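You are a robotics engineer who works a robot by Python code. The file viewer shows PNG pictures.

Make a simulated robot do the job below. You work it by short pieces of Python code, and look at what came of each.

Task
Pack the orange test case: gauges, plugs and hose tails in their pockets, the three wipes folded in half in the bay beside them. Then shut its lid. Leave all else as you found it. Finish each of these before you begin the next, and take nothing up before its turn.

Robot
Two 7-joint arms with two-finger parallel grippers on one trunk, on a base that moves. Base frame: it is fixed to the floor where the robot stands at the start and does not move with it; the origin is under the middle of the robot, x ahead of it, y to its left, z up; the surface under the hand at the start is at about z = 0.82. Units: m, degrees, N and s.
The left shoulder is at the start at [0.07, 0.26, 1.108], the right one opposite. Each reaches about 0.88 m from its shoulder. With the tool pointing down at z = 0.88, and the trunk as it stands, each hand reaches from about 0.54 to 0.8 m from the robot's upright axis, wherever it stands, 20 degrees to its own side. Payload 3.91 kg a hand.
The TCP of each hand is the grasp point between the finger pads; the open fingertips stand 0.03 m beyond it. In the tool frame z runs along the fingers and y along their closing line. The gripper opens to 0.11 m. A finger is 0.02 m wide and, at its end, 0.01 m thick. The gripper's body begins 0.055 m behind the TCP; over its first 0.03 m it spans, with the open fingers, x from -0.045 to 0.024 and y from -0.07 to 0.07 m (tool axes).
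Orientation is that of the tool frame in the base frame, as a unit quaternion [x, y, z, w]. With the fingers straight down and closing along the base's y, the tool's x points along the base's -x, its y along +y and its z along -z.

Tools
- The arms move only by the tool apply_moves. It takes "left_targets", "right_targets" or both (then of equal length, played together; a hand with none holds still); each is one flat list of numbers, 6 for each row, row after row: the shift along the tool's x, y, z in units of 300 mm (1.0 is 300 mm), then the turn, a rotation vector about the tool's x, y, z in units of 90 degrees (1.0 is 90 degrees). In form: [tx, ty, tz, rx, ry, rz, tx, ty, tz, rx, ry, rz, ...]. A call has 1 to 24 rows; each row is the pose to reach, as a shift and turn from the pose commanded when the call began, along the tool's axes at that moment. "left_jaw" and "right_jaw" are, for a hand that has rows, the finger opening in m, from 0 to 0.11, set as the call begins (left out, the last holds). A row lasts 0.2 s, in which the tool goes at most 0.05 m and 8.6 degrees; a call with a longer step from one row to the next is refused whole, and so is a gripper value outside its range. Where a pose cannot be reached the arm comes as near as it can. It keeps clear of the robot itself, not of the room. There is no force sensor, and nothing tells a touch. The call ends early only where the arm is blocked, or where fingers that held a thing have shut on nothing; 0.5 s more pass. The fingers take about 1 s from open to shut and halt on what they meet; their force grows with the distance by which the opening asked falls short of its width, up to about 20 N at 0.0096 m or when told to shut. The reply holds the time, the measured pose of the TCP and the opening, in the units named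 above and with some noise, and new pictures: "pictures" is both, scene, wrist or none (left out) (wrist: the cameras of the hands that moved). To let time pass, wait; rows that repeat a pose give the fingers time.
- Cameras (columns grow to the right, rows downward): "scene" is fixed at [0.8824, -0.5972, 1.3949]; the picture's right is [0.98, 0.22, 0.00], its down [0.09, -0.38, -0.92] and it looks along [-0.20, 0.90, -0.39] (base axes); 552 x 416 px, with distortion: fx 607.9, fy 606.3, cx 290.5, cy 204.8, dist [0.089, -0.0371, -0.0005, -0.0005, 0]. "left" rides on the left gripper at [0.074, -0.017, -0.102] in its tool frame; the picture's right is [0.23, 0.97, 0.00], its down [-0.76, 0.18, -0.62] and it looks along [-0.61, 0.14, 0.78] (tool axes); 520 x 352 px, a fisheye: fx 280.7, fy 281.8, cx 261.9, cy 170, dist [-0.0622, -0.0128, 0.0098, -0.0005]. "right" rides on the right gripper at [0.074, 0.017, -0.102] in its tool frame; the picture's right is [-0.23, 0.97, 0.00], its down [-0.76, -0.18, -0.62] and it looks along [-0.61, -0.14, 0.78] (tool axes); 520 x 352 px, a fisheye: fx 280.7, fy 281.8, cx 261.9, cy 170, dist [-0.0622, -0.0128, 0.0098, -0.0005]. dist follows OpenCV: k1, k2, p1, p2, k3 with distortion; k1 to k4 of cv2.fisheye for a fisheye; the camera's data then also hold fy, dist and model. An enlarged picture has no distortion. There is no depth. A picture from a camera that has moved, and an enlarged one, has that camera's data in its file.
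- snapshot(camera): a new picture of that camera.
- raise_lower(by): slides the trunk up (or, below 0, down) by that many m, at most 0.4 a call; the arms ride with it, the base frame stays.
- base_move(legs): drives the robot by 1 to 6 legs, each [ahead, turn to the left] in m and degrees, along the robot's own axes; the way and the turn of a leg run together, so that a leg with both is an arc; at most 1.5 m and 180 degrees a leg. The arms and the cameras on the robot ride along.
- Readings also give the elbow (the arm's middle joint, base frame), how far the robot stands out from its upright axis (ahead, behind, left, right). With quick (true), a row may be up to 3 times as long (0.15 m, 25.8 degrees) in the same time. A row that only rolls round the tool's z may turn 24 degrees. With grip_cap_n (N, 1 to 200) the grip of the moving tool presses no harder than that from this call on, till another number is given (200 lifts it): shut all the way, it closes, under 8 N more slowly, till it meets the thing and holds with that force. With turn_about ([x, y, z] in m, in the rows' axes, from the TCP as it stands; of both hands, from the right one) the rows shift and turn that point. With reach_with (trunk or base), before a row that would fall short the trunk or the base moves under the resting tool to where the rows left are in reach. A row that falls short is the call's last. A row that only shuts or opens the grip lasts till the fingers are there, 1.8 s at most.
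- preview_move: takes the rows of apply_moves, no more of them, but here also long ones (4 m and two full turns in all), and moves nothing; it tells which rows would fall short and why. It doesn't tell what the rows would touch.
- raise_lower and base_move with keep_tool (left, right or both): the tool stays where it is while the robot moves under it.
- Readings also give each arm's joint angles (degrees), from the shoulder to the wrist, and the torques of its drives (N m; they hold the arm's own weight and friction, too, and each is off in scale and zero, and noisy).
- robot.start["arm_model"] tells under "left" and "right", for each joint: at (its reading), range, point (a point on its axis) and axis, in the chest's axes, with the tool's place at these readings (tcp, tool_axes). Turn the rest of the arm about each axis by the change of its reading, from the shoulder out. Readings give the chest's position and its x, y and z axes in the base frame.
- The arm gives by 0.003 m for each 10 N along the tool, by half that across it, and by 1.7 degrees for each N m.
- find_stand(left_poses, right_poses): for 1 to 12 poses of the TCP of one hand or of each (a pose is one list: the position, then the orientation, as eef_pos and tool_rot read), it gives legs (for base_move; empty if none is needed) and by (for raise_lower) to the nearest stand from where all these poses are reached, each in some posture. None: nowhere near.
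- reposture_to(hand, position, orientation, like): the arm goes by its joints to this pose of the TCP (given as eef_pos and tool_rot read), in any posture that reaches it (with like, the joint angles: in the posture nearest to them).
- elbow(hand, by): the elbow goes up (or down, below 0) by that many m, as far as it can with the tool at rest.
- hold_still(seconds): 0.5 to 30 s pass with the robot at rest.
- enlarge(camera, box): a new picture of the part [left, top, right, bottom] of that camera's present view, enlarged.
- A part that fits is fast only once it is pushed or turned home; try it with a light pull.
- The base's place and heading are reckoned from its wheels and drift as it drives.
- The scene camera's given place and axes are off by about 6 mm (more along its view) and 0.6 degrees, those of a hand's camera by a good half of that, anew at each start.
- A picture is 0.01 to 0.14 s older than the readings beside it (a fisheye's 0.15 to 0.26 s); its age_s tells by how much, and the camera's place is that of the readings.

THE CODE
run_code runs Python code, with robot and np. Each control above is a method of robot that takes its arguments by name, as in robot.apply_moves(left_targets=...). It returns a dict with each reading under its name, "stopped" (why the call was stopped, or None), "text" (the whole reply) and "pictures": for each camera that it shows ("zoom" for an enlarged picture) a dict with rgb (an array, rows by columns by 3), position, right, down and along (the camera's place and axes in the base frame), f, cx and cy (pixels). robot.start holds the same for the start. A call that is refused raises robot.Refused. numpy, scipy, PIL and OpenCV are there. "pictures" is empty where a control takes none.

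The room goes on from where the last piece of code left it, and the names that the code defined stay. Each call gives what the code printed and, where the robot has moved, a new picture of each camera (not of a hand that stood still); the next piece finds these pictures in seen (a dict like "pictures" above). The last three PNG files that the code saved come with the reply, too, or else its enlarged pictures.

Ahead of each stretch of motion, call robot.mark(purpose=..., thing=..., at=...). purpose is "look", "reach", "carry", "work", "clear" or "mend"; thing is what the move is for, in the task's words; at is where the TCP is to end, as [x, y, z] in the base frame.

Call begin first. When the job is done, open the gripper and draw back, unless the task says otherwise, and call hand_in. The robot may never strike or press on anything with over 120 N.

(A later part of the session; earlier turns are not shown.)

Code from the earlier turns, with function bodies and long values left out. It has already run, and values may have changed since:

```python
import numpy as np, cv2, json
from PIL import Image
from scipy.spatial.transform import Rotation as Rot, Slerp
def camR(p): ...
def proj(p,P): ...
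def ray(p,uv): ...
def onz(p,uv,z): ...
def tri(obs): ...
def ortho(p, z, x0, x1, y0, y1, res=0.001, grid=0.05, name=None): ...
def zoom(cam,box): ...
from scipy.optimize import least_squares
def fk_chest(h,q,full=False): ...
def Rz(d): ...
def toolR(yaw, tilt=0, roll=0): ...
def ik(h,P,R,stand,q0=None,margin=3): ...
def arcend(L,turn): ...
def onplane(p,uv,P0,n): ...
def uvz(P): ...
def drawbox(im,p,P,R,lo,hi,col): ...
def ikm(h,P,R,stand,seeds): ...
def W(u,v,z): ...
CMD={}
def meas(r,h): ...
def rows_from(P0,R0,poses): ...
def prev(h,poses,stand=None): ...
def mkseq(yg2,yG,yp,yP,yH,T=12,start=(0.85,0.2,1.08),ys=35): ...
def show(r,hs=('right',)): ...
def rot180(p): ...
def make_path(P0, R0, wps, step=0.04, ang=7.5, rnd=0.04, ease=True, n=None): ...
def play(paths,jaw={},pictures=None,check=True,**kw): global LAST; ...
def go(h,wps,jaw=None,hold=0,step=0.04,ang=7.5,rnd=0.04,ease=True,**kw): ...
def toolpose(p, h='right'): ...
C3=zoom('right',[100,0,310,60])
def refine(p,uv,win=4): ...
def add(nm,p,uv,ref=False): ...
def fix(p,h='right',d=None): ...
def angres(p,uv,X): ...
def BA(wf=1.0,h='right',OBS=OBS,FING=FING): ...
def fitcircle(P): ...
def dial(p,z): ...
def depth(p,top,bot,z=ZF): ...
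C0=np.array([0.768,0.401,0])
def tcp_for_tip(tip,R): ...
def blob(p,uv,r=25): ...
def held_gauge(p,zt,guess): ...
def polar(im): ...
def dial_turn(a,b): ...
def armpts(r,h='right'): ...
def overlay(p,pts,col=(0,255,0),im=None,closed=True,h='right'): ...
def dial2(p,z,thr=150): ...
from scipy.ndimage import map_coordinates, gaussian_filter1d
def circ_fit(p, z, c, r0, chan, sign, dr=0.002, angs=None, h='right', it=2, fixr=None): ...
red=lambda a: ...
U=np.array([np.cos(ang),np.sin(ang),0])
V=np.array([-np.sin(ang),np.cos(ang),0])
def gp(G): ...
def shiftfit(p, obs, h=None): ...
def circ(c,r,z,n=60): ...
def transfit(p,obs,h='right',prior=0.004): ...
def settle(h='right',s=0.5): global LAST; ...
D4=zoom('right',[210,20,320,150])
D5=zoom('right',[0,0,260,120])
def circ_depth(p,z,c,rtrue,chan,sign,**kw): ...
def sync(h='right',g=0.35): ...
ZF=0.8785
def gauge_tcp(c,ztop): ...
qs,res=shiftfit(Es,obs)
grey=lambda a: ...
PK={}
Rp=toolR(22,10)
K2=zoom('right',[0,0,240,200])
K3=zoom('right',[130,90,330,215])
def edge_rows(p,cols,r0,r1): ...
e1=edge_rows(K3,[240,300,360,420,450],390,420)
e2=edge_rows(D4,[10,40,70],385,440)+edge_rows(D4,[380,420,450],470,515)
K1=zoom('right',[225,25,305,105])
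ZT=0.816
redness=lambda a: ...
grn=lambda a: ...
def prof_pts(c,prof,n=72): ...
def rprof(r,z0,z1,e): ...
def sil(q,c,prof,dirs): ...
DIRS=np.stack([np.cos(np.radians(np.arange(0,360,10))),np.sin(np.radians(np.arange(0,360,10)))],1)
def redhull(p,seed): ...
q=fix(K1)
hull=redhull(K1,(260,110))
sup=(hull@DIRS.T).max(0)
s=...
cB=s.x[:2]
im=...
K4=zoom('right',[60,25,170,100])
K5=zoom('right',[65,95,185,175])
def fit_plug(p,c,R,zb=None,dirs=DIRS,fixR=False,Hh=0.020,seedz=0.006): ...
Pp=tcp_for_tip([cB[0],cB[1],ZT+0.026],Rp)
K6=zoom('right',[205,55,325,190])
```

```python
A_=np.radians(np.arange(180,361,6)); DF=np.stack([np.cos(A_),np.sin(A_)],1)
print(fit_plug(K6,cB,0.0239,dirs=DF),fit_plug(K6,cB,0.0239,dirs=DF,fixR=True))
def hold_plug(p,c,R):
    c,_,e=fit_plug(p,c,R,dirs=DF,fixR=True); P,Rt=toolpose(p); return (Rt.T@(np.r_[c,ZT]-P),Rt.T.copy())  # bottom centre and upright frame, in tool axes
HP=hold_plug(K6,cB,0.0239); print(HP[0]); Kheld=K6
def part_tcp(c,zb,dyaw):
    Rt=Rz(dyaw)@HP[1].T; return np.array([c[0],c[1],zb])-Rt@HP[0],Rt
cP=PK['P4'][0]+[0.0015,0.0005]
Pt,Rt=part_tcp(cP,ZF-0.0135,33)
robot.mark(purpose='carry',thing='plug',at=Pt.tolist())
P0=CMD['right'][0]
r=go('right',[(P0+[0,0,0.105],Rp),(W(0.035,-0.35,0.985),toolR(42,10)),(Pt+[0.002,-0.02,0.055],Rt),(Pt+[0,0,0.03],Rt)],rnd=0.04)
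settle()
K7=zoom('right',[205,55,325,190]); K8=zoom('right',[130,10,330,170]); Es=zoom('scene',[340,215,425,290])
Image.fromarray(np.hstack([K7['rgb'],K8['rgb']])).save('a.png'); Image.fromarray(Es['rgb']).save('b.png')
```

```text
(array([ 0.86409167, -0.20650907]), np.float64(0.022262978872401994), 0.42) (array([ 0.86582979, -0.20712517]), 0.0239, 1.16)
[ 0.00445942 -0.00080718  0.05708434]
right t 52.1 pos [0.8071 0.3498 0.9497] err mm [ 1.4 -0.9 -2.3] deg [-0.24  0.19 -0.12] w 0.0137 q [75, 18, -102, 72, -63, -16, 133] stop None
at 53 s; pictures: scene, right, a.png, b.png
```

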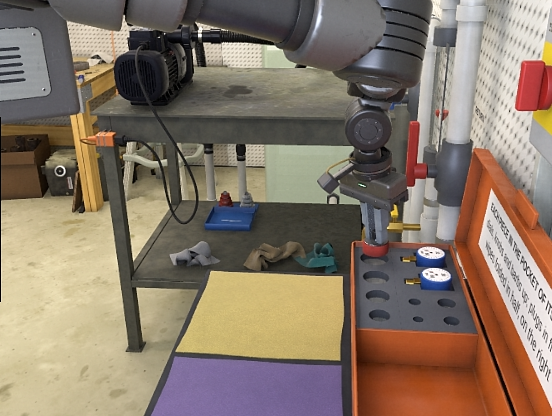

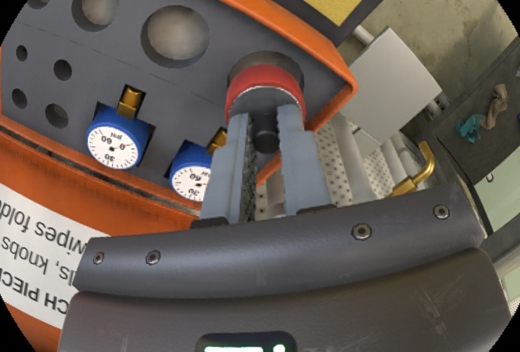

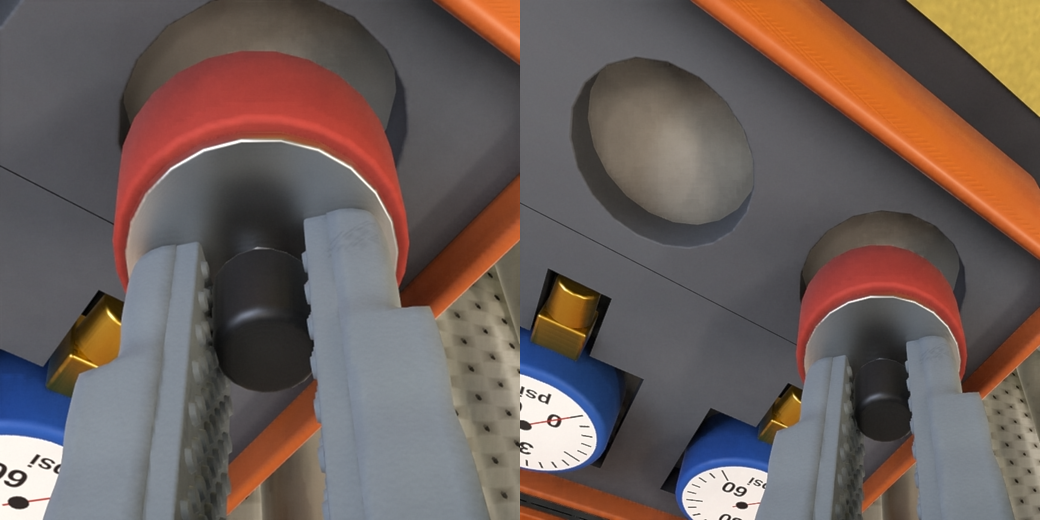

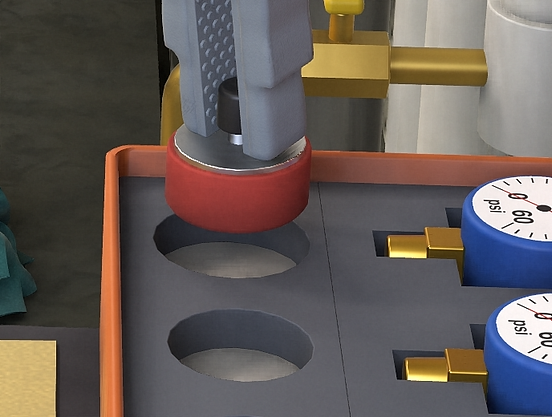

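```python
c3,r3,q3=circ_fit(K8,ZF,PK['P3'][0]+[0.0015,0.0005],0.0218,grey,0,dr=0.0012); print('P3',c3,r3*2,q3)
yawc=55-13
c4,r4,q4=circ_fit(K8,ZF,cP,0.0248,grey,0,dr=0.0015,angs=np.arange(235-85,235+85,3)); print('P4',c4,r4*2,q4, c4-c3, PK['P4'][0]-PK['P3'][0])
def circ_img(p,c,r,z,chan,angs=None,h=None,dr=0.002): return circ_fit(p,z,c,r,chan,0,dr=dr,angs=angs,h=h)
qs0=dict(Es); qs0['right'],qs0['down'],qs0['along']=qs['right'],qs['down'],qs['along']
print('scene P3',circ_img(qs0,c3,r3,ZF,grey),'P4',circ_img(qs0,c4,r4,ZF,grey,angs=np.arange(150,390,4)))
P,R=toolpose(K7); Bc=P+R@HP[0]; print('model bottom centre',Bc,((Bc-np.r_[c4,ZF])*1000).round(1))
hs=redhull(Es,(240,205)); hw=redhull(K7,(260,90))
A_=np.radians(np.arange(0,181,6)); DS=np.stack([np.cos(A_),np.sin(A_)],1)
sups=(hs@DS.T).max(0); supw=(hw@DF.T).max(0); qw=fix(K7)
def f(x,e=0.002): return np.r_[sil(qs0,x[:2],rprof(x[3],x[2],x[2]+x[4],e),DS)-sups,(sil(qw,x[:2],rprof(x[3],x[2],x[2]+x[4],e),DF)-supw)/2,(x[4]-0.02)/0.002]
for e in (0.001,0.002,0.003):
    s=least_squares(f,[Bc[0],Bc[1],Bc[2],0.023,0.02],x_scale=1e-3,loss='soft_l1',args=(e,)); print(e,s.x.round(4),((s.x[:3]-np.r_[c4,ZF])*1000).round(1),np.abs(s.fun).mean().round(2))
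im=overlay(qs0,circ(c4,r4,ZF),h=None); im=overlay(qs0,circ(c3,r3,ZF),im=im,h=None); im=overlay(qs0,circ(s.x[:2],s.x[3],s.x[2]+0.002),im=im,h=None)
Image.fromarray(im[60:400,100:400]).resize((900,1020),Image.LANCZOS).save('a.png')
```

```text
P3 [0.81722164 0.28945357] 0.04354834777481469 0.9111111111111111
P4 [0.80880311 0.35535934] 0.049757284045986734 0.9473684210526315 [-0.00841853  0.06590578] [-0.00844299  0.06548288]
scene P3 (array([0.81799067, 0.28844962]), np.float64(0.021449616225786915), 0.5555555555555556) P4 (array([0.80929324, 0.35304339]), np.float64(0.024548962633649515), 0.8)
model bottom centre [0.81047326 0.35406104 0.8932879 ] [ 1.7 -1.3 14.8]
0.001 [0.8386 0.3872 0.886  0.058  0.002 ] [29.8 31.8  7.5] 20.69
0.002 [0.8384 0.3879 0.8845 0.0575 0.0028] [29.6 32.6  6. ] 20.65
0.003 [0.8386 0.3866 0.8852 0.0575 0.0042] [29.8 31.2  6.7] 20.62
at 53 s; pictures: a.png
```

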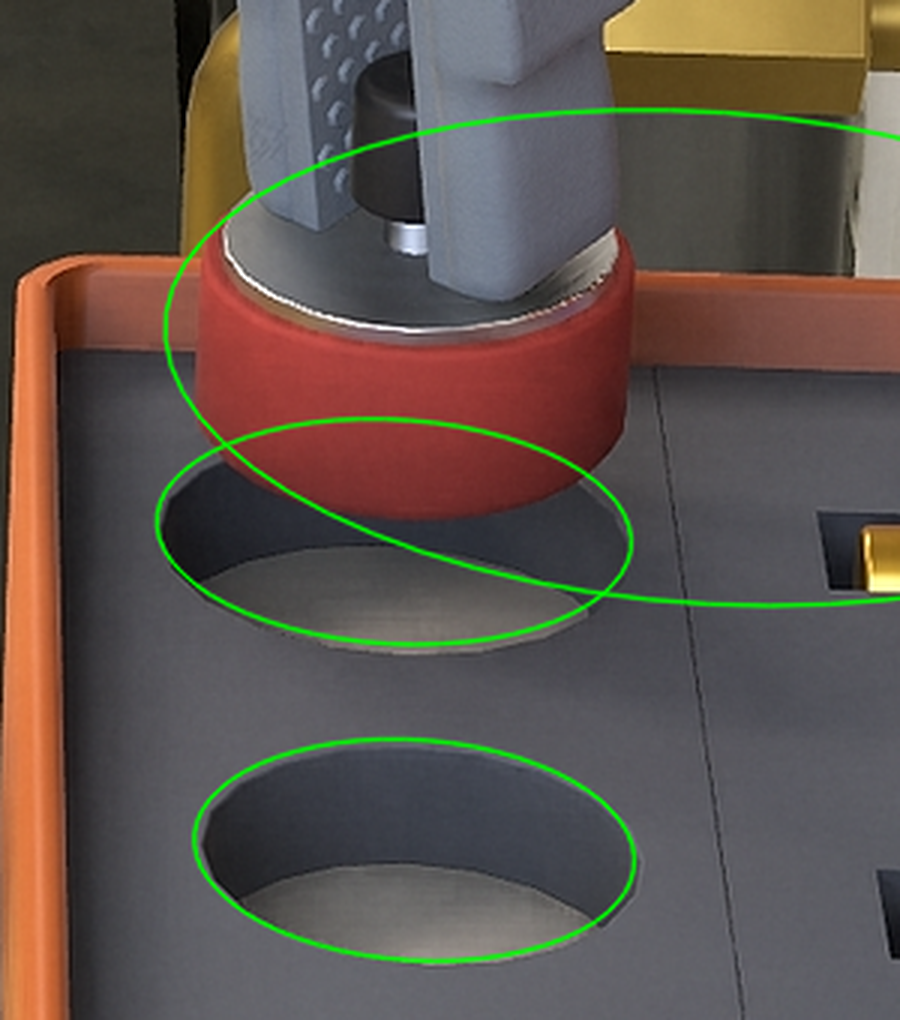

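```python
def sil_pts(q,c,prof):
    uv=proj(q,prof_pts(c,prof,180)).astype(np.float32); hl=cv2.convexHull(uv)[:,0]; return hl
def sil_edges(q,c,prof,dirs,chan,rng=14,sign=-1):
    # for each outward direction: support value of the true edge near the predicted one
    uv=proj(q,prof_pts(c,prof,180)); im=chan(q['rgb'].astype(float)); out=[]
    for d in dirs:
        s=uv@d; p0=uv[s.argmax()]; t=np.arange(-rng,rng+.01,0.25); n=np.array([-d[1],d[0]])
        pr=np.mean([map_coordinates(im,[(p0[1]+t*d[1]+k*n[1]),(p0[0]+t*d[0]+k*n[0])],order=1,mode='nearest') for k in(-2,0,2)],0)
        g=gaussian_filter1d(pr,4,order=1); g=np.abs(g) if sign==0 else g*sign; out.append(s.max()+t[g.argmax()])
    return np.array(out)
chroma=lambda a:(a[:,:,0]-a[:,:,1]-np.maximum(a[:,:,1]-a[:,:,2],0))/(a[:,:,0]+30)
def reg_scene(Es,circles,q0):
    q=dict(Es); q['right'],q['down'],q['along']=q0['right'],q0['down'],q0['along']
    for _ in range(2):
        obs=[]
        for c,r_,an in circles:
            cc,_,ql=circ_fit(q,ZF,c,r_,grey,0,dr=0.003,angs=an,h=None,fixr=r_); obs.append((proj(q,np.r_[cc,ZF])[0],np.r_[c,ZF]))
        q,res=shiftfit(q,obs)
    return q,res
qs0,res=reg_scene(Es,[(c3,r3,None),(c4,r4,np.arange(150,390,4))],qs); print(res)
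x=np.array([Bc[0],Bc[1],Bc[2],0.023,0.02])
for it in range(3):
    pf=rprof(x[3],x[2],x[2]+x[4],0.002)
    sups=sil_edges(qs0,x[:2],pf,DS,chroma,8); supw=sil_edges(qw,x[:2],pf,DF,chroma,14)
    s=least_squares(f,x,x_scale=1e-3,loss='soft_l1'); x=s.x; print(x.round(4),((x[:3]-np.r_[c4,ZF])*1000).round(1),np.abs(s.fun).mean().round(2))
im=qs0['rgb'].copy(); im2=K7['rgb'].copy()
for q_,i_ in((qs0,im),(qw,im2)):
    cv2.polylines(i_,[np.round(sil_pts(q_,x[:2],rprof(x[3],x[2],x[2]+x[4],0.002))*16).astype(np.int32)],True,(0,255,0),1,cv2.LINE_AA,4); overlay(q_,circ(c4,r4,ZF),(0,255,255),im=i_,h=None)
Image.fromarray(np.hstack([cv2.resize(im[60:320,100:360],(520,520),interpolation=cv2.INTER_CUBIC),im2])).save('a.png')
```

```text
[ 0.1  0.6 -0.1 -0.6]
[0.8095 0.3533 0.8929 0.0223 0.0212] [ 0.7 -2.  14.4] 0.51
[0.8094 0.3533 0.8929 0.0222 0.0212] [ 0.6 -2.1 14.4] 0.47
[0.8095 0.3533 0.8929 0.0222 0.0211] [ 0.6 -2.1 14.4] 0.45
at 53 s; pictures: a.png
```

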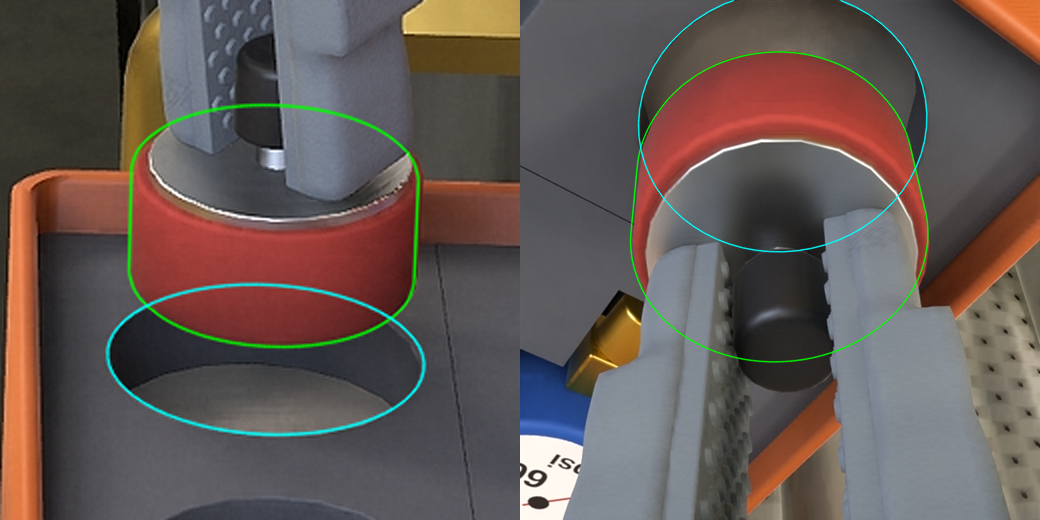

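```python
for nm,p,uv,z in [('K1',K1,[(75,305),(448,300)],0.835),('K6',K6,[(115,240),(412,235)],0.835),('K3',K3,[(279,65),(442,65)],0.835),('C3',C3,[(398,95),(517,85)],0.835),('K1knob',K1,[(200,410),(336,410)],0.854),('K6knob',K6,[(216,335),(317,335)],0.854)]:
    P=onz(fix(p),uv,z); print(nm,p['f'],p['cx'],p['cy'],p['position'],np.linalg.norm(P[0]-P[1]).round(4),P.mean(0).round(4))
im=overlay(K1,circ(cB,0.0222,0.835)); im2=overlay(K6,circ(cB,0.0222,0.835)); im2=overlay(K6,circ(cB,0.0222,0.817),im=im2)
Image.fromarray(np.hstack([im,im2])).save('a.png')
```

```text
K1 1492.2 240.9 871.6 [ 0.7686 -0.2302  1.0159] 0.0469 [ 0.8631 -0.2088  0.835 ]
K6 999.6 247.2 447.3 [ 0.7698 -0.2263  0.9597] 0.0441 [ 0.8619 -0.2069  0.835 ]
K3 654.7 351.5 307.9 [ 0.7686 -0.2302  1.0159] 0.0471 [ 0.8651 -0.2084  0.835 ]
C3 499.5 417.1 583.4 [ 0.8376 -0.2407  1.1137] 0.0471 [ 0.8635 -0.2094  0.835 ]
K1knob 1492.2 240.9 871.6 [ 0.7686 -0.2302  1.0159] 0.0162 [ 0.8666 -0.2083  0.854 ]
K6knob 999.6 247.2 447.3 [ 0.7698 -0.2263  0.9597] 0.0139 [ 0.8641 -0.2071  0.854 ]
at 53 s; pictures: a.png
```

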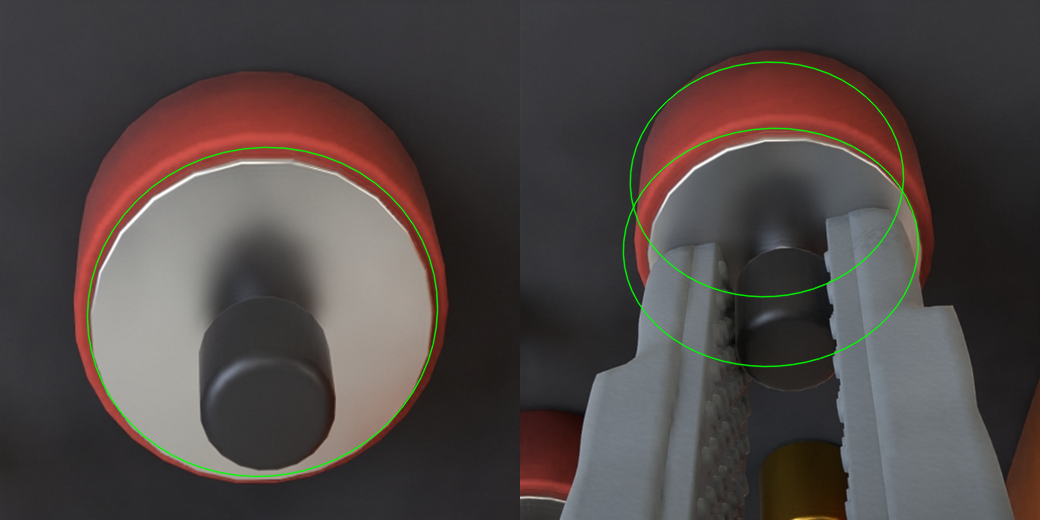

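```python
def plug_cloud(c,zb,Rx,Ry,Hh,yaw,e=0.002):
    P=prof_pts((0,0),rprof(Rx,zb,zb+Hh,e),180); P[:,1]*=Ry/Rx; P=P@Rz(yaw).T; P[:,:2]+=c; return P
def edges_of(q,cloud,dirs,chan,rng,sign=-1):
    uv=proj(q,cloud); im=chan(q['rgb'].astype(float)); out=[]
    for d in dirs:
        s=uv@d; p0=uv[s.argmax()]; t=np.arange(-rng,rng+.01,0.25); n=np.array([-d[1],d[0]])
        pr=np.mean([map_coordinates(im,[(p0[1]+t*d[1]+k*n[1]),(p0[0]+t*d[0]+k*n[0])],order=1,mode='nearest') for k in(-2,0,2)],0)
        g=gaussian_filter1d(pr,4,order=1); g=np.abs(g) if sign==0 else g*sign; out.append(s.max()+t[g.argmax()])
    return np.array(out)
def fit_cloud(mk,x0,views,prior=None,it=3):
    x=np.array(x0,float)
    for _ in range(it):
        sup=[edges_of(q,mk(x),dirs,chan,rng,sg) for q,dirs,chan,rng,sg,w in views]
        def f(x):
            C=mk(x); r_=[((proj(v[0],C)@v[1].T).max(0)-s_)*v[5] for v,s_ in zip(views,sup)]
            return np.concatenate(r_+([prior(x)] if prior else []))
        s=least_squares(f,x,x_scale=1e-3,loss='cauchy'); x=s.x
    return x,round(float(np.median(np.abs(s.fun))),2)
x,e=fit_cloud(lambda x:plug_cloud(x[:2],ZT,x[2],x[2],x[3],0),[*cB,0.0235,0.02],[(fix(K1),DIRS,chroma,10,-1,1)]); print('free plug',x.round(4),e); cB=x[:2]; RB=x[2]
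x,e=fit_cloud(lambda x:plug_cloud(x[:2],ZT,x[2],x[3],0.02,22),[*cB,0.0235,0.0222],[(fix(K6),DF,chroma,16,-1,1)]); print('gripped',x.round(4),e)
x,e=fit_cloud(lambda x:plug_cloud(x[:2],x[2],x[3],x[4],x[5],55),[0.81,0.354,0.893,0.0235,0.0222,0.02],[(qw,DF,chroma,16,-1,0.5),(qs0,DS,chroma,8,-1,1)],prior=lambda x:[(x[5]-0.02)/0.001]); print('held',x.round(4),e,((x[:3]-np.r_[c4,ZF])*1000).round(1))
print('from the pick', ((toolpose(K7)[0]+toolpose(K7)[1]@toolpose(K6)[1].T@(np.r_[cB,ZT]-toolpose(K6)[0])-np.r_[c4,ZF])*1000).round(1))
```

```text
free plug [ 0.8659 -0.2085  0.0239  0.0203] 0.23
gripped [ 0.8651 -0.2063  0.0236  0.0225] 0.23
held [0.8096 0.3536 0.893  0.0228 0.0221 0.0205] 0.26 [ 0.8 -1.7 14.5]
from the pick [ 2.5 -2.4 14.8]
at 53 s; pictures: none, as the robot has not moved
```

```python
def insert(dxy,dz,thing):
    P0,R0=CMD['right']; dxy=np.r_[dxy,0.]
    robot.mark(purpose='carry',thing=thing,at=(P0+dxy-[0,0,dz]).tolist())
    r=play({'right':[(P0+dxy+[0,0,-z*dz],R0) for z in (0.18,0.42,0.65,0.86,1.0)]})
    settle(); return r
r=insert([-0.001,0.0015],0.0275,'plug')
K9=zoom('right',[205,45,325,190]); Es=zoom('scene',[340,215,425,290])
Image.fromarray(np.hstack([K9['rgb'][:417],Es['rgb']])).save('a.png')
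```

```text
right t 54.0 pos [0.8055 0.3512 0.9228] err mm [-0.2 -0.4  0. ] deg [-0.19  0.13 -0.06] w 0.0137 q [73, 16, -104, 69, -59, -15, 131] stop None
at 54 s; pictures: scene, right, a.png
```

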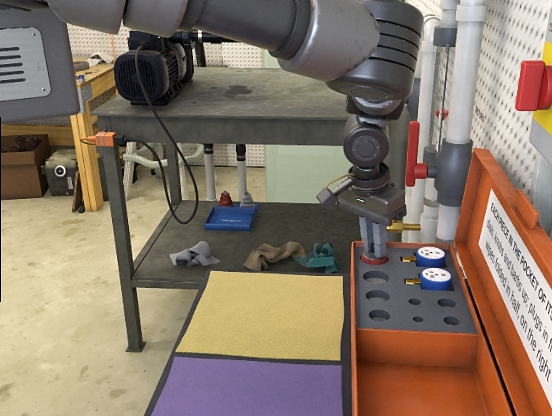

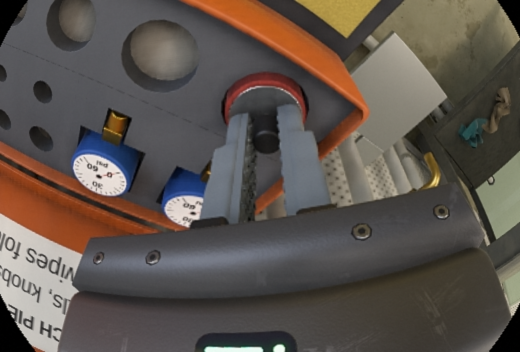

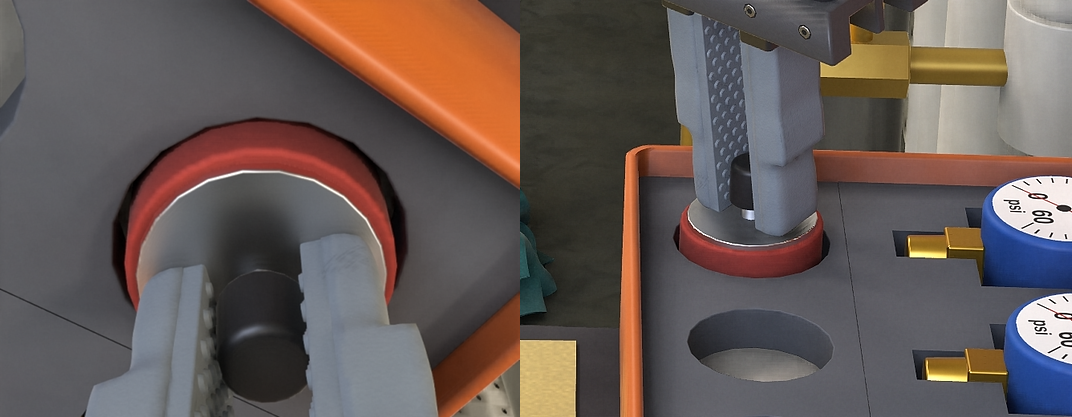

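```python
def uvz(P): P=np.atleast_2d(P)-C0; return np.stack([P@U,P@V,P[:,2]],1).round(4)
K10=zoom('right',[40,0,210,130])
x,e=fit_cloud(lambda x:plug_cloud(x[:2],ZT,x[2],x[2],0.0203,0),[0.9448,-0.3613,0.0208],[(fix(K5),DIRS,chroma,10,-1,1)]); print('large',x.round(4),e,uvz(np.r_[x[:2],0])); cL=x[:2]
x,e=fit_cloud(lambda x:plug_cloud(x[:2],ZT,x[2],x[2],0.0203,0),[0.8683,-0.3043,0.0148],[(fix(K4),DIRS,chroma,10,-1,1)]); print('small',x.round(4),e,uvz(np.r_[x[:2],0])); cS=x[:2]
print('table edge',uvz(onz(fix(K2),[(22,0),(248,328)],ZT)),uvz(onz(fix(D5),[(60,40),(255,425)],ZT)))
Image.fromarray(np.hstack([K2['rgb'],K5['rgb']])).save('a.png'); Image.fromarray(np.hstack([C3['rgb'],K4['rgb']])).save('b.png')
for z in (0.86,0.87,0.88,0.89): print(z,uvz(onz(fix(K2),[(3,190),(150,340),(292,487)],z)).tolist(),uvz(onz(fix(C3),[(2,283),(42,372)],z)).tolist())
```

```text
large [ 0.9446 -0.3616  0.0208] 0.24 [[ 0.0789 -0.7788  0.    ]]
small [ 0.868  -0.3045  0.0149] 0.27 [[ 0.0101 -0.7125  0.    ]]
table edge [[-0.1269 -0.7956  0.816 ]
 [-0.0216 -0.7895  0.816 ]] [[ 0.1014 -0.7971  0.816 ]
 [ 0.2235 -0.7961  0.816 ]]
0.86 [[-0.0797, -0.8145, 0.86], [-0.0265, -0.8128, 0.86], [0.1072, -0.8107, 0.86]] [[0.0818, -0.8154, 0.86], [0.1224, -0.8197, 0.86]]
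0.87 [[-0.0794, -0.8022, 0.87], [-0.0297, -0.8007, 0.87], [0.0951, -0.7987, 0.87]] [[0.0782, -0.8086, 0.87], [0.1172, -0.8128, 0.87]]
0.88 [[-0.0792, -0.79, 0.88], [-0.0329, -0.7886, 0.88], [0.0831, -0.7867, 0.88]] [[0.0746, -0.8019, 0.88], [0.1119, -0.8058, 0.88]]
0.89 [[-0.0789, -0.7777, 0.89], [-0.0362, -0.7764, 0.89], [0.0711, -0.7747, 0.89]] [[0.071, -0.7952, 0.89], [0.1067, -0.7989, 0.89]]
at 54 s; pictures: a.png, b.png
```

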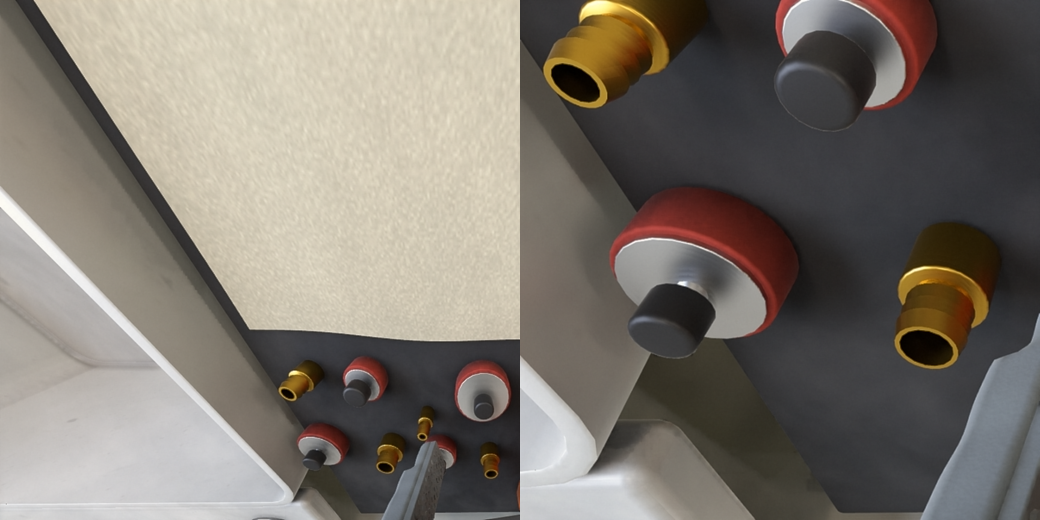

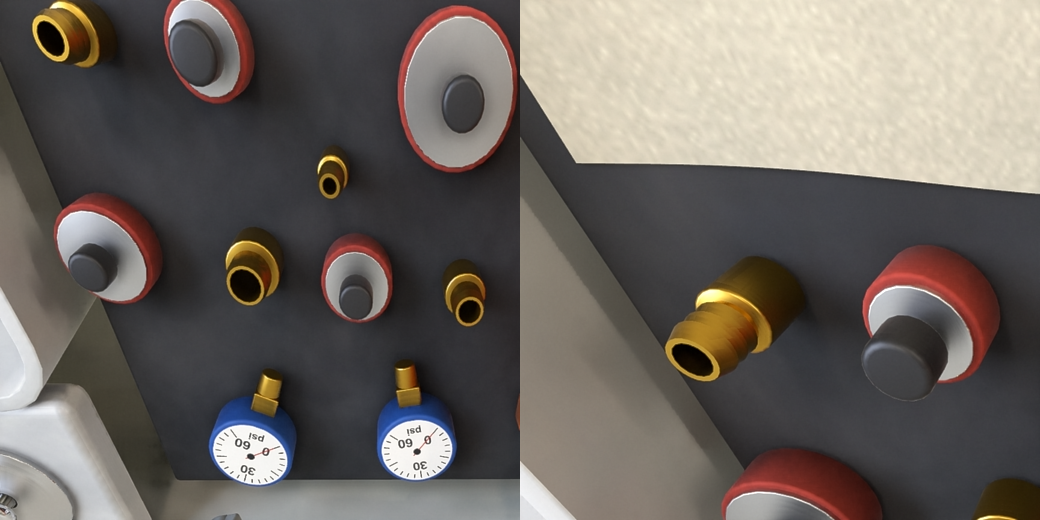

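```python
def release_and_reach(thing_old,thing,c,Rp,ztip,w_rel,w_open,hover=0.03,lift=0.05):
    P0,R0=CMD['right']
    robot.mark(purpose='clear',thing=thing_old,at=(P0+[0,0,0.04]).tolist())
    play({'right':[(P0,R0)]},{'right':w_rel})
    Pp=tcp_for_tip([c[0],c[1],ztip],Rp)
    robot.mark(purpose='reach',thing=thing,at=Pp.tolist())
    Rm=Slerp([0,1],Rot.from_matrix([R0,Rp]))(0.45).as_matrix()
    P1=P0+[0,0,lift]; P2=np.r_[Pp[:2],0.965]; M=(P1+P2)/2; um=(M-C0)@U; M=M+U*(np.clip(um,0.05,0.07)-um); M[2]=0.98
    r=go('right',[(P1,R0),(M,Rm),(P2,Rp),(Pp+[0,0,hover],Rp)],jaw=w_open,rnd=0.04)
    settle(); return r
def zoom_at(P,half,cam='right'):
    p=robot.snapshot(camera=cam)['pictures'][cam]; uv=proj(fix(p,cam) if cam!='scene' else p,P)[0]; H_,W_=p['rgb'].shape[:2]
    return zoom(cam,[max(0,uv[0]-half),max(0,uv[1]-half),min(W_,uv[0]+half),min(H_,uv[1]+half)])
Rp=toolR(22,10)
r=release_and_reach('plug','plug',cL,Rp,ZT+0.026,0.03,0.032)
K11=zoom_at([*cL,ZT+0.02],48); K12=zoom('right',[280,0,440,160])
x,e=fit_cloud(lambda x:plug_cloud(x[:2],ZT,x[2],x[2],0.0203,0),[*cL,0.0208],[(fix(K11),DIRS,chroma,16,-1,1)]); print('large',x.round(4),e)
Image.fromarray(np.hstack([overlay(K11,circ(x[:2],x[2],ZT+0.019)),K12['rgb']])).save('a.png')
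```

```text
right t 55.0 pos [0.8059 0.3514 0.9225] err mm [ 0.5 -0.  -0.2] deg [-0.15  0.1  -0.02] w 0.0296 q [73, 16, -104, 68, -59, -15, 131] stop None
right t 60.1 pos [ 0.941  -0.364   0.9004] err mm [ 1.2 -0.5 -1.1] deg [0.11 0.2  0.12] w 0.0326 q [55, 90, -127, 76, -10, 11, 110] stop None
large [ 0.9439 -0.3601  0.0208] 0.3
at 61 s; pictures: scene, right, a.png
```

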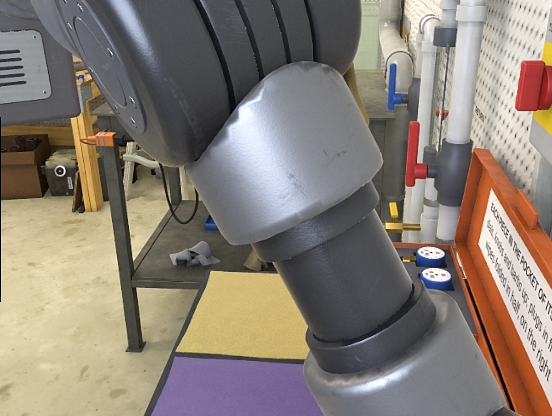

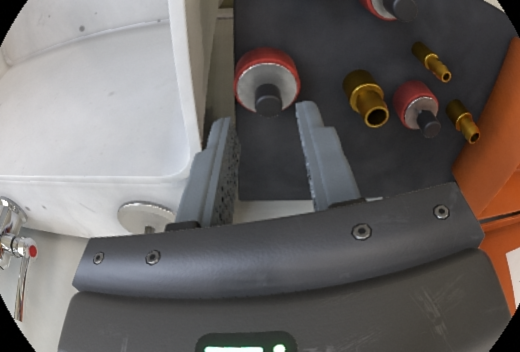

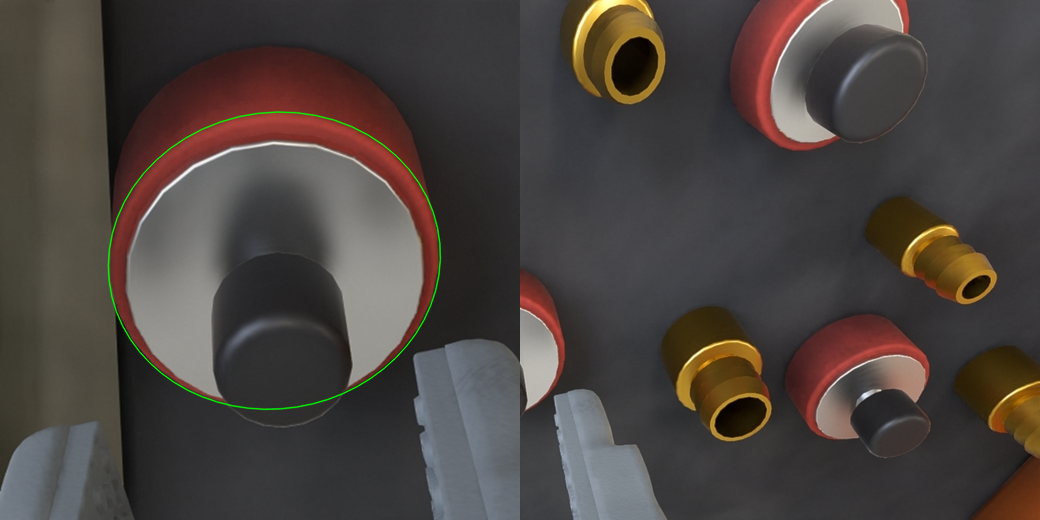

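```python
cL=x[:2]; RL=x[2]
x,e=fit_cloud(lambda x:plug_cloud(x[:2],ZT,x[2],x[2],0.0203,0),[0.939,-0.2445,0.0178],[(fix(K12),DIRS,chroma,10,-1,1)]); print('medium',x.round(4),e); cM=x[:2]; RM=x[2]
def yaw_of(R): return float(np.degrees(np.arctan2(-R[0,1],R[1,1])))
def grip_part(c,ztip,Rp,thing):
    Pp=tcp_for_tip([c[0],c[1],ztip],Rp)
    robot.mark(purpose='reach',thing=thing,at=Pp.tolist())
    go('right',[(Pp,Rp)],step=0.02)
    r=play({'right':[CMD['right']]},{'right':0.0}); sync(); return r
def held_plug(c,Rr):
    p=zoom('right',[205,55,325,190]); P,Rt=toolpose(p); yw=yaw_of(Rt)
    x,e=fit_cloud(lambda x:plug_cloud(x[:2],ZT,x[2],x[3],0.0203,yw),[*c,Rr,Rr*0.95],[(fix(p),DF,chroma,18,-1,1)],prior=lambda x:[(x[2]-Rr)/0.00005])
    print('gripped',x.round(4),e,'moved mm',((x[:2]-c)*1000).round(1))
    return p,(Rt.T@(np.r_[x[:2],ZT]-P),Rt.T.copy()),x[2:]
def carry_to(c,dyaw,thing,hover=0.028,zb=None):
    Pt,Rt=part_tcp(c,ZF-0.0135,dyaw); P0,R0=CMD['right']
    robot.mark(purpose='carry',thing=thing,at=Pt.tolist())
    P1=np.r_[P0[:2],0.98]; P2=Pt+[0,0,0.055]; M=(P1+P2)/2; um=(M-C0)@U; M=M+U*(np.clip(um,0.04,0.07)-um); M[2]=0.985
    Rm=Slerp([0,1],Rot.from_matrix([R0,Rt]))(0.55).as_matrix()
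    r=go('right',[(P1,R0),(M,Rm),(P2,Rt),(Pt+[0,0,hover],Rt)],rnd=0.035); settle(); return r
r=grip_part(cL,ZT+0.026,Rp,'plug')
Kg,HP,RR=held_plug(cL,RL); print(HP[0])
assert 0.011<r['right_width']<0.017
r=carry_to(c3,31,'plug')
def check_plug(cp,rp,others):
    pw=zoom('right',[205,35,325,170]); Es=zoom_at([*cp,ZF+0.008],42,'scene'); P,R=toolpose(pw); yw=yaw_of(R); Bc=P+R@HP[0]
    c,r_,q=circ_fit(pw,ZF,cp,rp,grey,0,dr=0.002,angs=np.arange(yw+180-85,yw+180+85,3),fixr=rp); print('pocket',c.round(4),q,'moved',((c-cp)*1000).round(1))
    print('by the pick  ',((Bc-np.r_[c,ZF])*1000).round(1))
    qw=fix(pw); x,e=fit_cloud(lambda x:plug_cloud(x[:2],Bc[2],RR[0],RR[1],0.0203,yw),Bc[:2],[(qw,DF,chroma,14,-1,1)]); print('hand camera  ',((x-c)*1000).round(1),e)
    qs_,res=reg_scene(Es,[(c,rp,np.arange(170,370,4))]+[(o+c-cp,r2,None) for o,r2 in others],qs0)
    x2,e=fit_cloud(lambda x:plug_cloud(x[:2],x[2],x[3],RR[1],0.0203,yw),[*x,Bc[2],RR[0]],[(qw,DF,chroma,14,-1,0.5),(qs_,DS,chroma,8,-1,1)]); print('both cameras ',((x2[:3]-np.r_[c,ZF])*1000).round(1),x2[3].round(4),e,res)
    im=overlay(qs_,circ(c,rp,ZF),(0,255,255),h=None); im2=overlay(qw,circ(c,rp,ZF),(0,255,255),h=None)
    Image.fromarray(np.hstack([im2[:417],im])).save('a.png'); return x-c,x2[:3]-np.r_[c,ZF],c
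o1,o2,c3=check_plug(c3,r3,[(PK['P2'][0]+[0.0007,0.0003],0.01875)])
```

```text
medium [ 0.9396 -0.2416  0.018 ] 0.22
right t 61.7 pos [ 0.9389 -0.362   0.8727] err mm [-0.2  0.1  1.2] deg [0.01 0.07 0.22] w 0.0326 q [50, 86, -129, 72, -2, 11, 115] stop None
right t 62.6 pos [ 0.9384 -0.3625  0.8728] err mm [-0.7 -0.4  1.3] deg [-0.01  0.18  0.22] w 0.0139 q [50, 86, -129, 72, -2, 11, 115] stop None
gripped [ 0.9441 -0.3605  0.0208  0.0196] 0.24 moved mm [ 0.1 -0.4]
[ 0.00356214 -0.00057241  0.05688844]
right t 67.3 pos [0.8147 0.2845 0.9488] err mm [ 1.6 -0.3 -0.9] deg [ 0.25  0.01 -0.07] w 0.0137 q [70, 28, -95, 85, -67, -23, 135] stop None
pocket [0.817  0.2896] 0.9473684210526315 moved [-0.2  0.2]
by the pick   [ 1.5  0.2 13.4]
hand camera   [1.3 0.3] 0.27
both cameras  [ 1.1 -0.1 13. ] 0.02 0.4 [ 0.  -0.9 -0.   0.8]
at 68 s; pictures: scene, right, a.png
```

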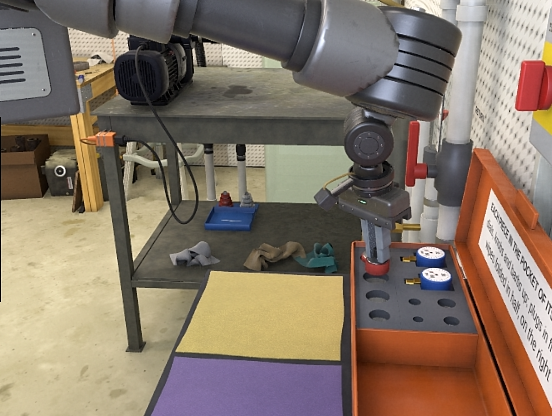

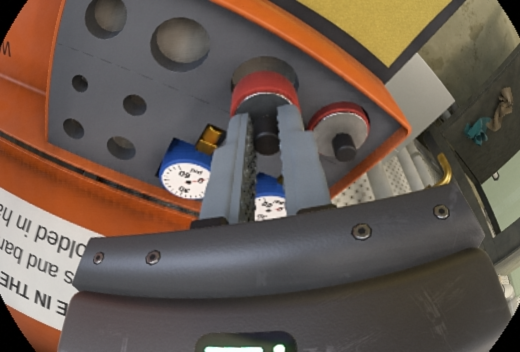

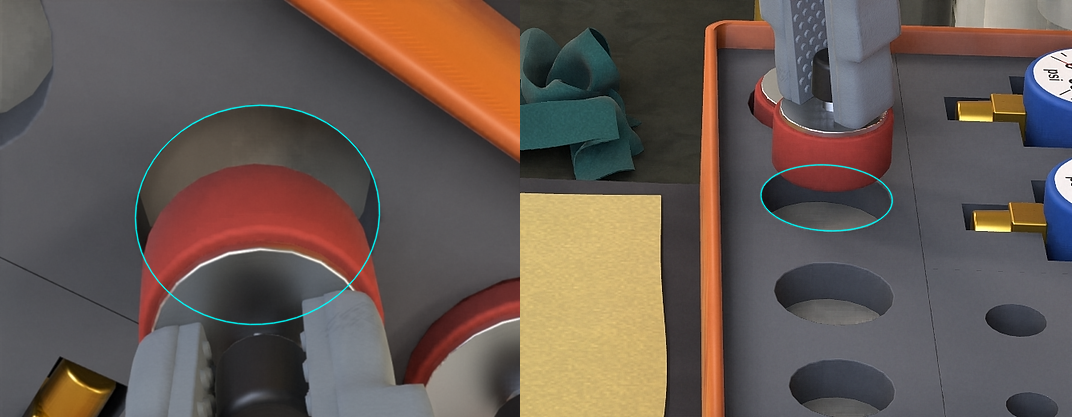

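```python
K13=zoom('right',[70,0,230,110])
c2,r2,q=circ_fit(K13,ZF,PK['P2'][0]+[0.0007,0.0003],0.01875,grey,0,dr=0.0012); print(c2,r2*2,q)
c1,r1,q=circ_fit(K13,ZF,PK['P1'][0]+[0.0007,0.0003],0.01575,grey,0,dr=0.0012); print(c1,r1*2,q)
r=insert([-0.0012,-0.0001],0.0263,'plug')
def after(c):
    pw=zoom('right',[205,45,325,190]); Es=zoom_at([*c,ZF+0.008],42,'scene'); Image.fromarray(np.hstack([pw['rgb'][:417],Es['rgb']])).save('a.png')
after(c3)
```

```text
[0.82461024 0.22993696] 0.03744173762049874 0.9555555555555556
[0.8315129  0.17630289] 0.031418249092090664 0.9333333333333333
right t 69.2 pos [0.8133 0.2855 0.922 ] err mm [ 0.2  0.6 -0.2] deg [ 0.   -0.06 -0.07] w 0.0137 q [68, 27, -95, 82, -64, -24, 132] stop None
at 70 s; pictures: scene, right, a.png
```

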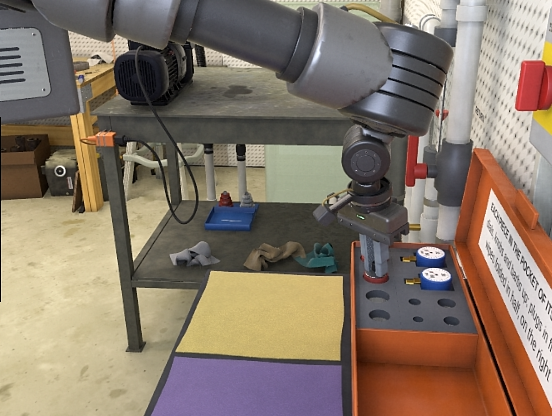

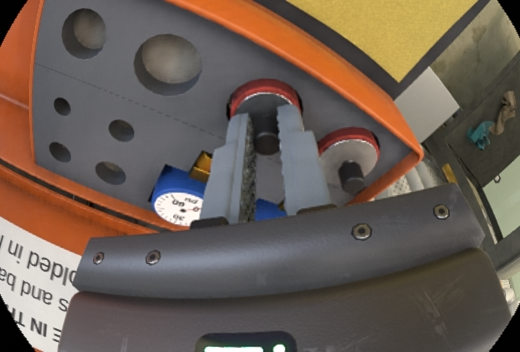

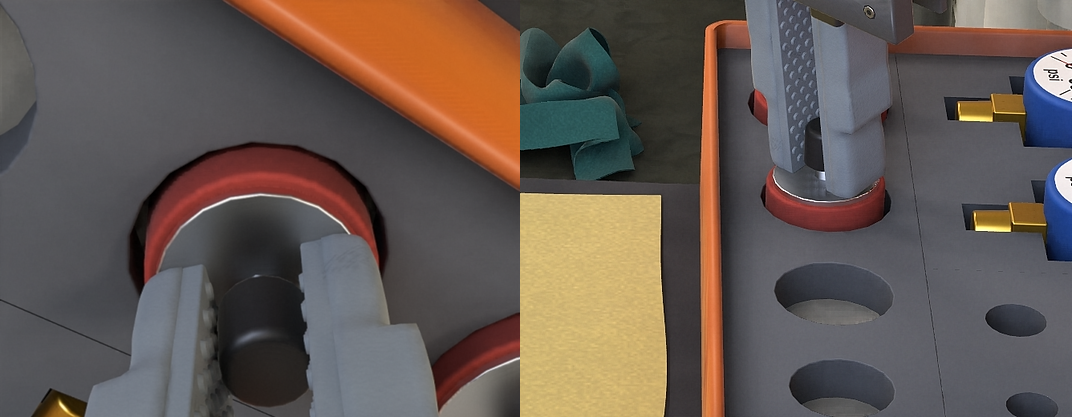

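```python
cM=np.array([0.9392,-0.2428])
r=release_and_reach('plug','plug',cM,Rp,ZT+0.026,0.03,0.032)
K14=zoom_at([*cM,ZT+0.02],45)
x,e=fit_cloud(lambda x:plug_cloud(x[:2],ZT,x[2],x[2],0.0203,0),[*cM,0.0179],[(fix(K14),DIRS,chroma,25,-1,1)]); print('medium',x.round(4),e)
K15=zoom('right',[130,20,230,130]); K16=zoom('right',[310,10,410,120])
Image.fromarray(np.hstack([overlay(K14,circ(x[:2],x[2],ZT+0.019)),K15['rgb'],K16['rgb']])).save('a.png')
```

```text
right t 70.2 pos [0.8135 0.2857 0.9223] err mm [ 0.6  0.1 -0.2] deg [-0.03 -0.04 -0.05] w 0.0296 q [68, 27, -95, 82, -64, -24, 132] stop None
right t 74.3 pos [ 0.9346 -0.2459  0.902 ] err mm [ 0.2 -1.1  0.5] deg [-0.26  0.25  0.2 ] w 0.0328 q [44, 88, -100, 90, -25, -5, 113] stop None
medium [ 0.9392 -0.2433  0.0178] 0.31
at 75 s; pictures: scene, right, a.png
```

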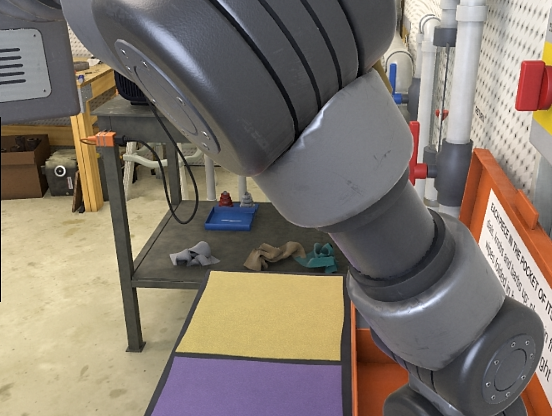

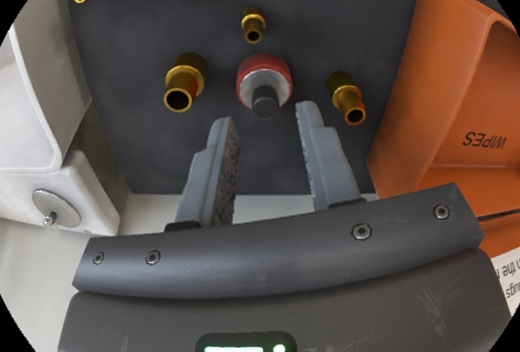

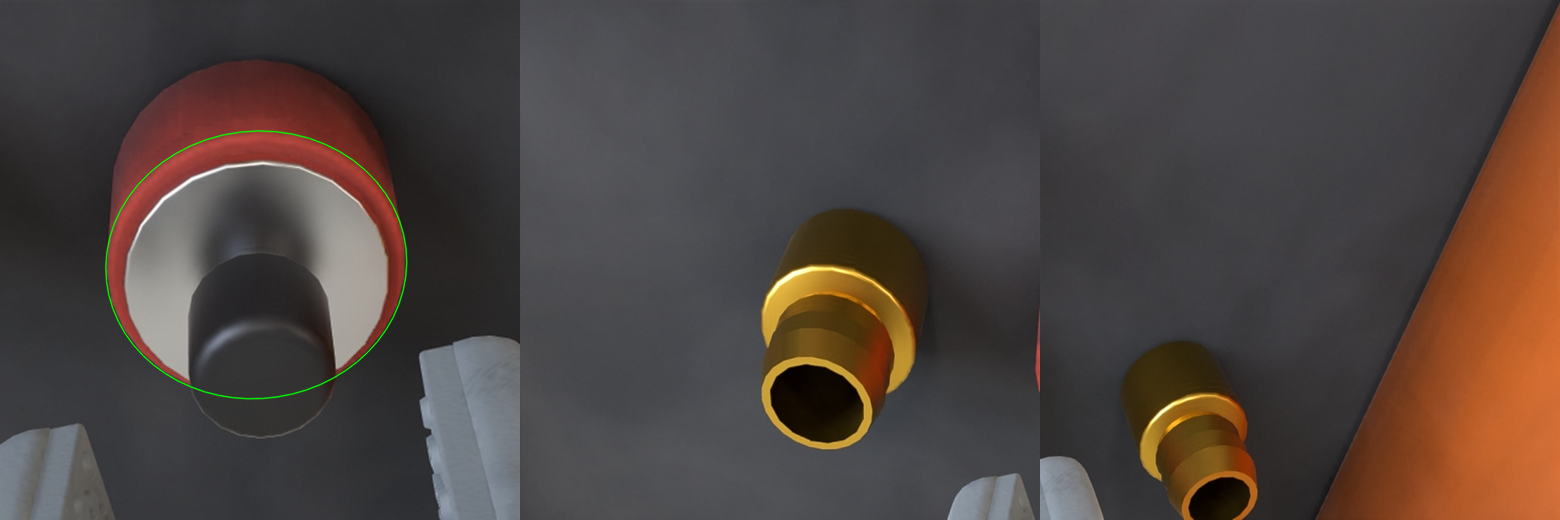

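```python
cM=x[:2]; RM=x[2]
r=grip_part(cM,ZT+0.0255,Rp,'plug')
Kg,HP,RR=held_plug(cM,RM); print(HP[0])
assert 0.011<r['right_width']<0.017
r=carry_to(c2,28,'plug')
o1,o2,c2=check_plug(c2,r2,[(c1,r1)])
```

```text
right t 75.9 pos [ 0.9342 -0.2451  0.8715] err mm [-0.2  0.1  0.5] deg [-0.18 -0.21  0.33] w 0.0328 q [46, 84, -108, 85, -19, -5, 114] stop None
right t 77.0 pos [ 0.9338 -0.2458  0.8736] err mm [-0.6 -0.6  2.6] deg [-0.01 -0.17 -0.36] w 0.0146 q [46, 84, -108, 86, -19, -5, 115] stop None
gripped [ 0.9398 -0.2438  0.0178  0.0178] 0.23 moved mm [ 0.6 -0.5]
[ 0.00364257 -0.00036042  0.05790469]
right t 81.0 pos [0.8204 0.2258 0.9489] err mm [ 0.4  0.6 -1.7] deg [ 0.06 -0.14 -0.07] w 0.0146 q [68, 37, -93, 95, -68, -27, 139] stop None
pocket [0.8247 0.2298] 0.9473684210526315 moved [ 0.1 -0.1]
by the pick   [ 0.4  0.6 13.1]
hand camera   [0.4 0.6] 0.29
both cameras  [-0.   0.1 12.9] 0.017 0.26 [-0.  -0.3  0.   0.3]
at 82 s; pictures: scene, right, a.png
```

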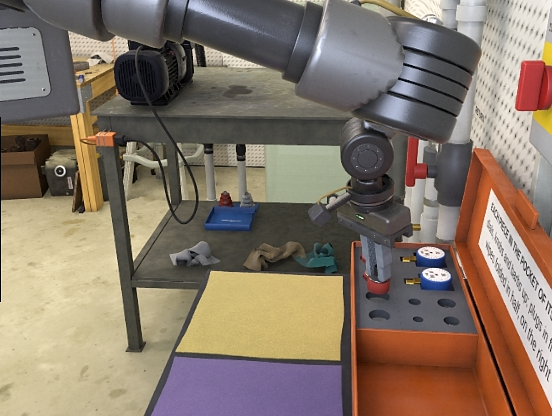

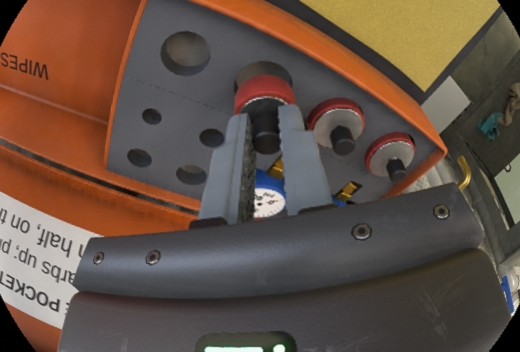

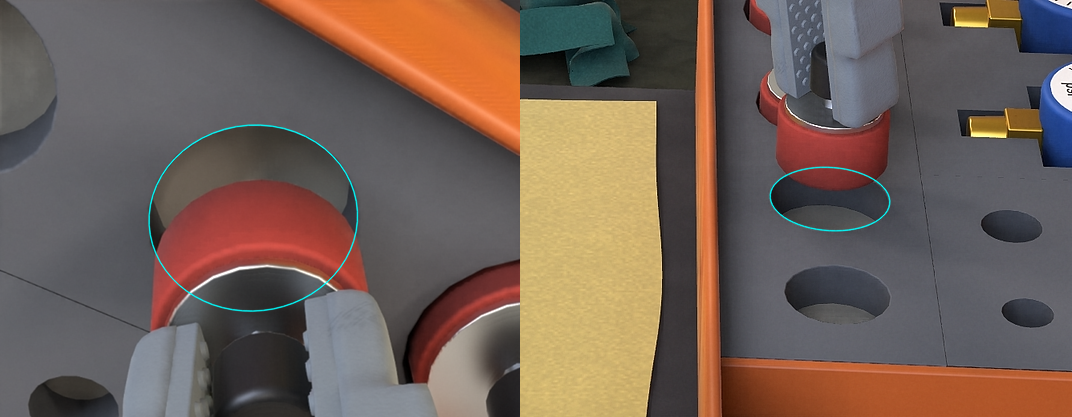

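```python
r=insert([-0.0002,-0.0003],0.0262,'plug'); after(c2)
```

```text
right t 83.0 pos [0.82   0.2252 0.9228] err mm [-0.1 -0.  -0.2] deg [ 0.01 -0.08 -0.05] w 0.0146 q [65, 36, -93, 92, -65, -28, 136] stop None
at 84 s; pictures: scene, right, a.png
```

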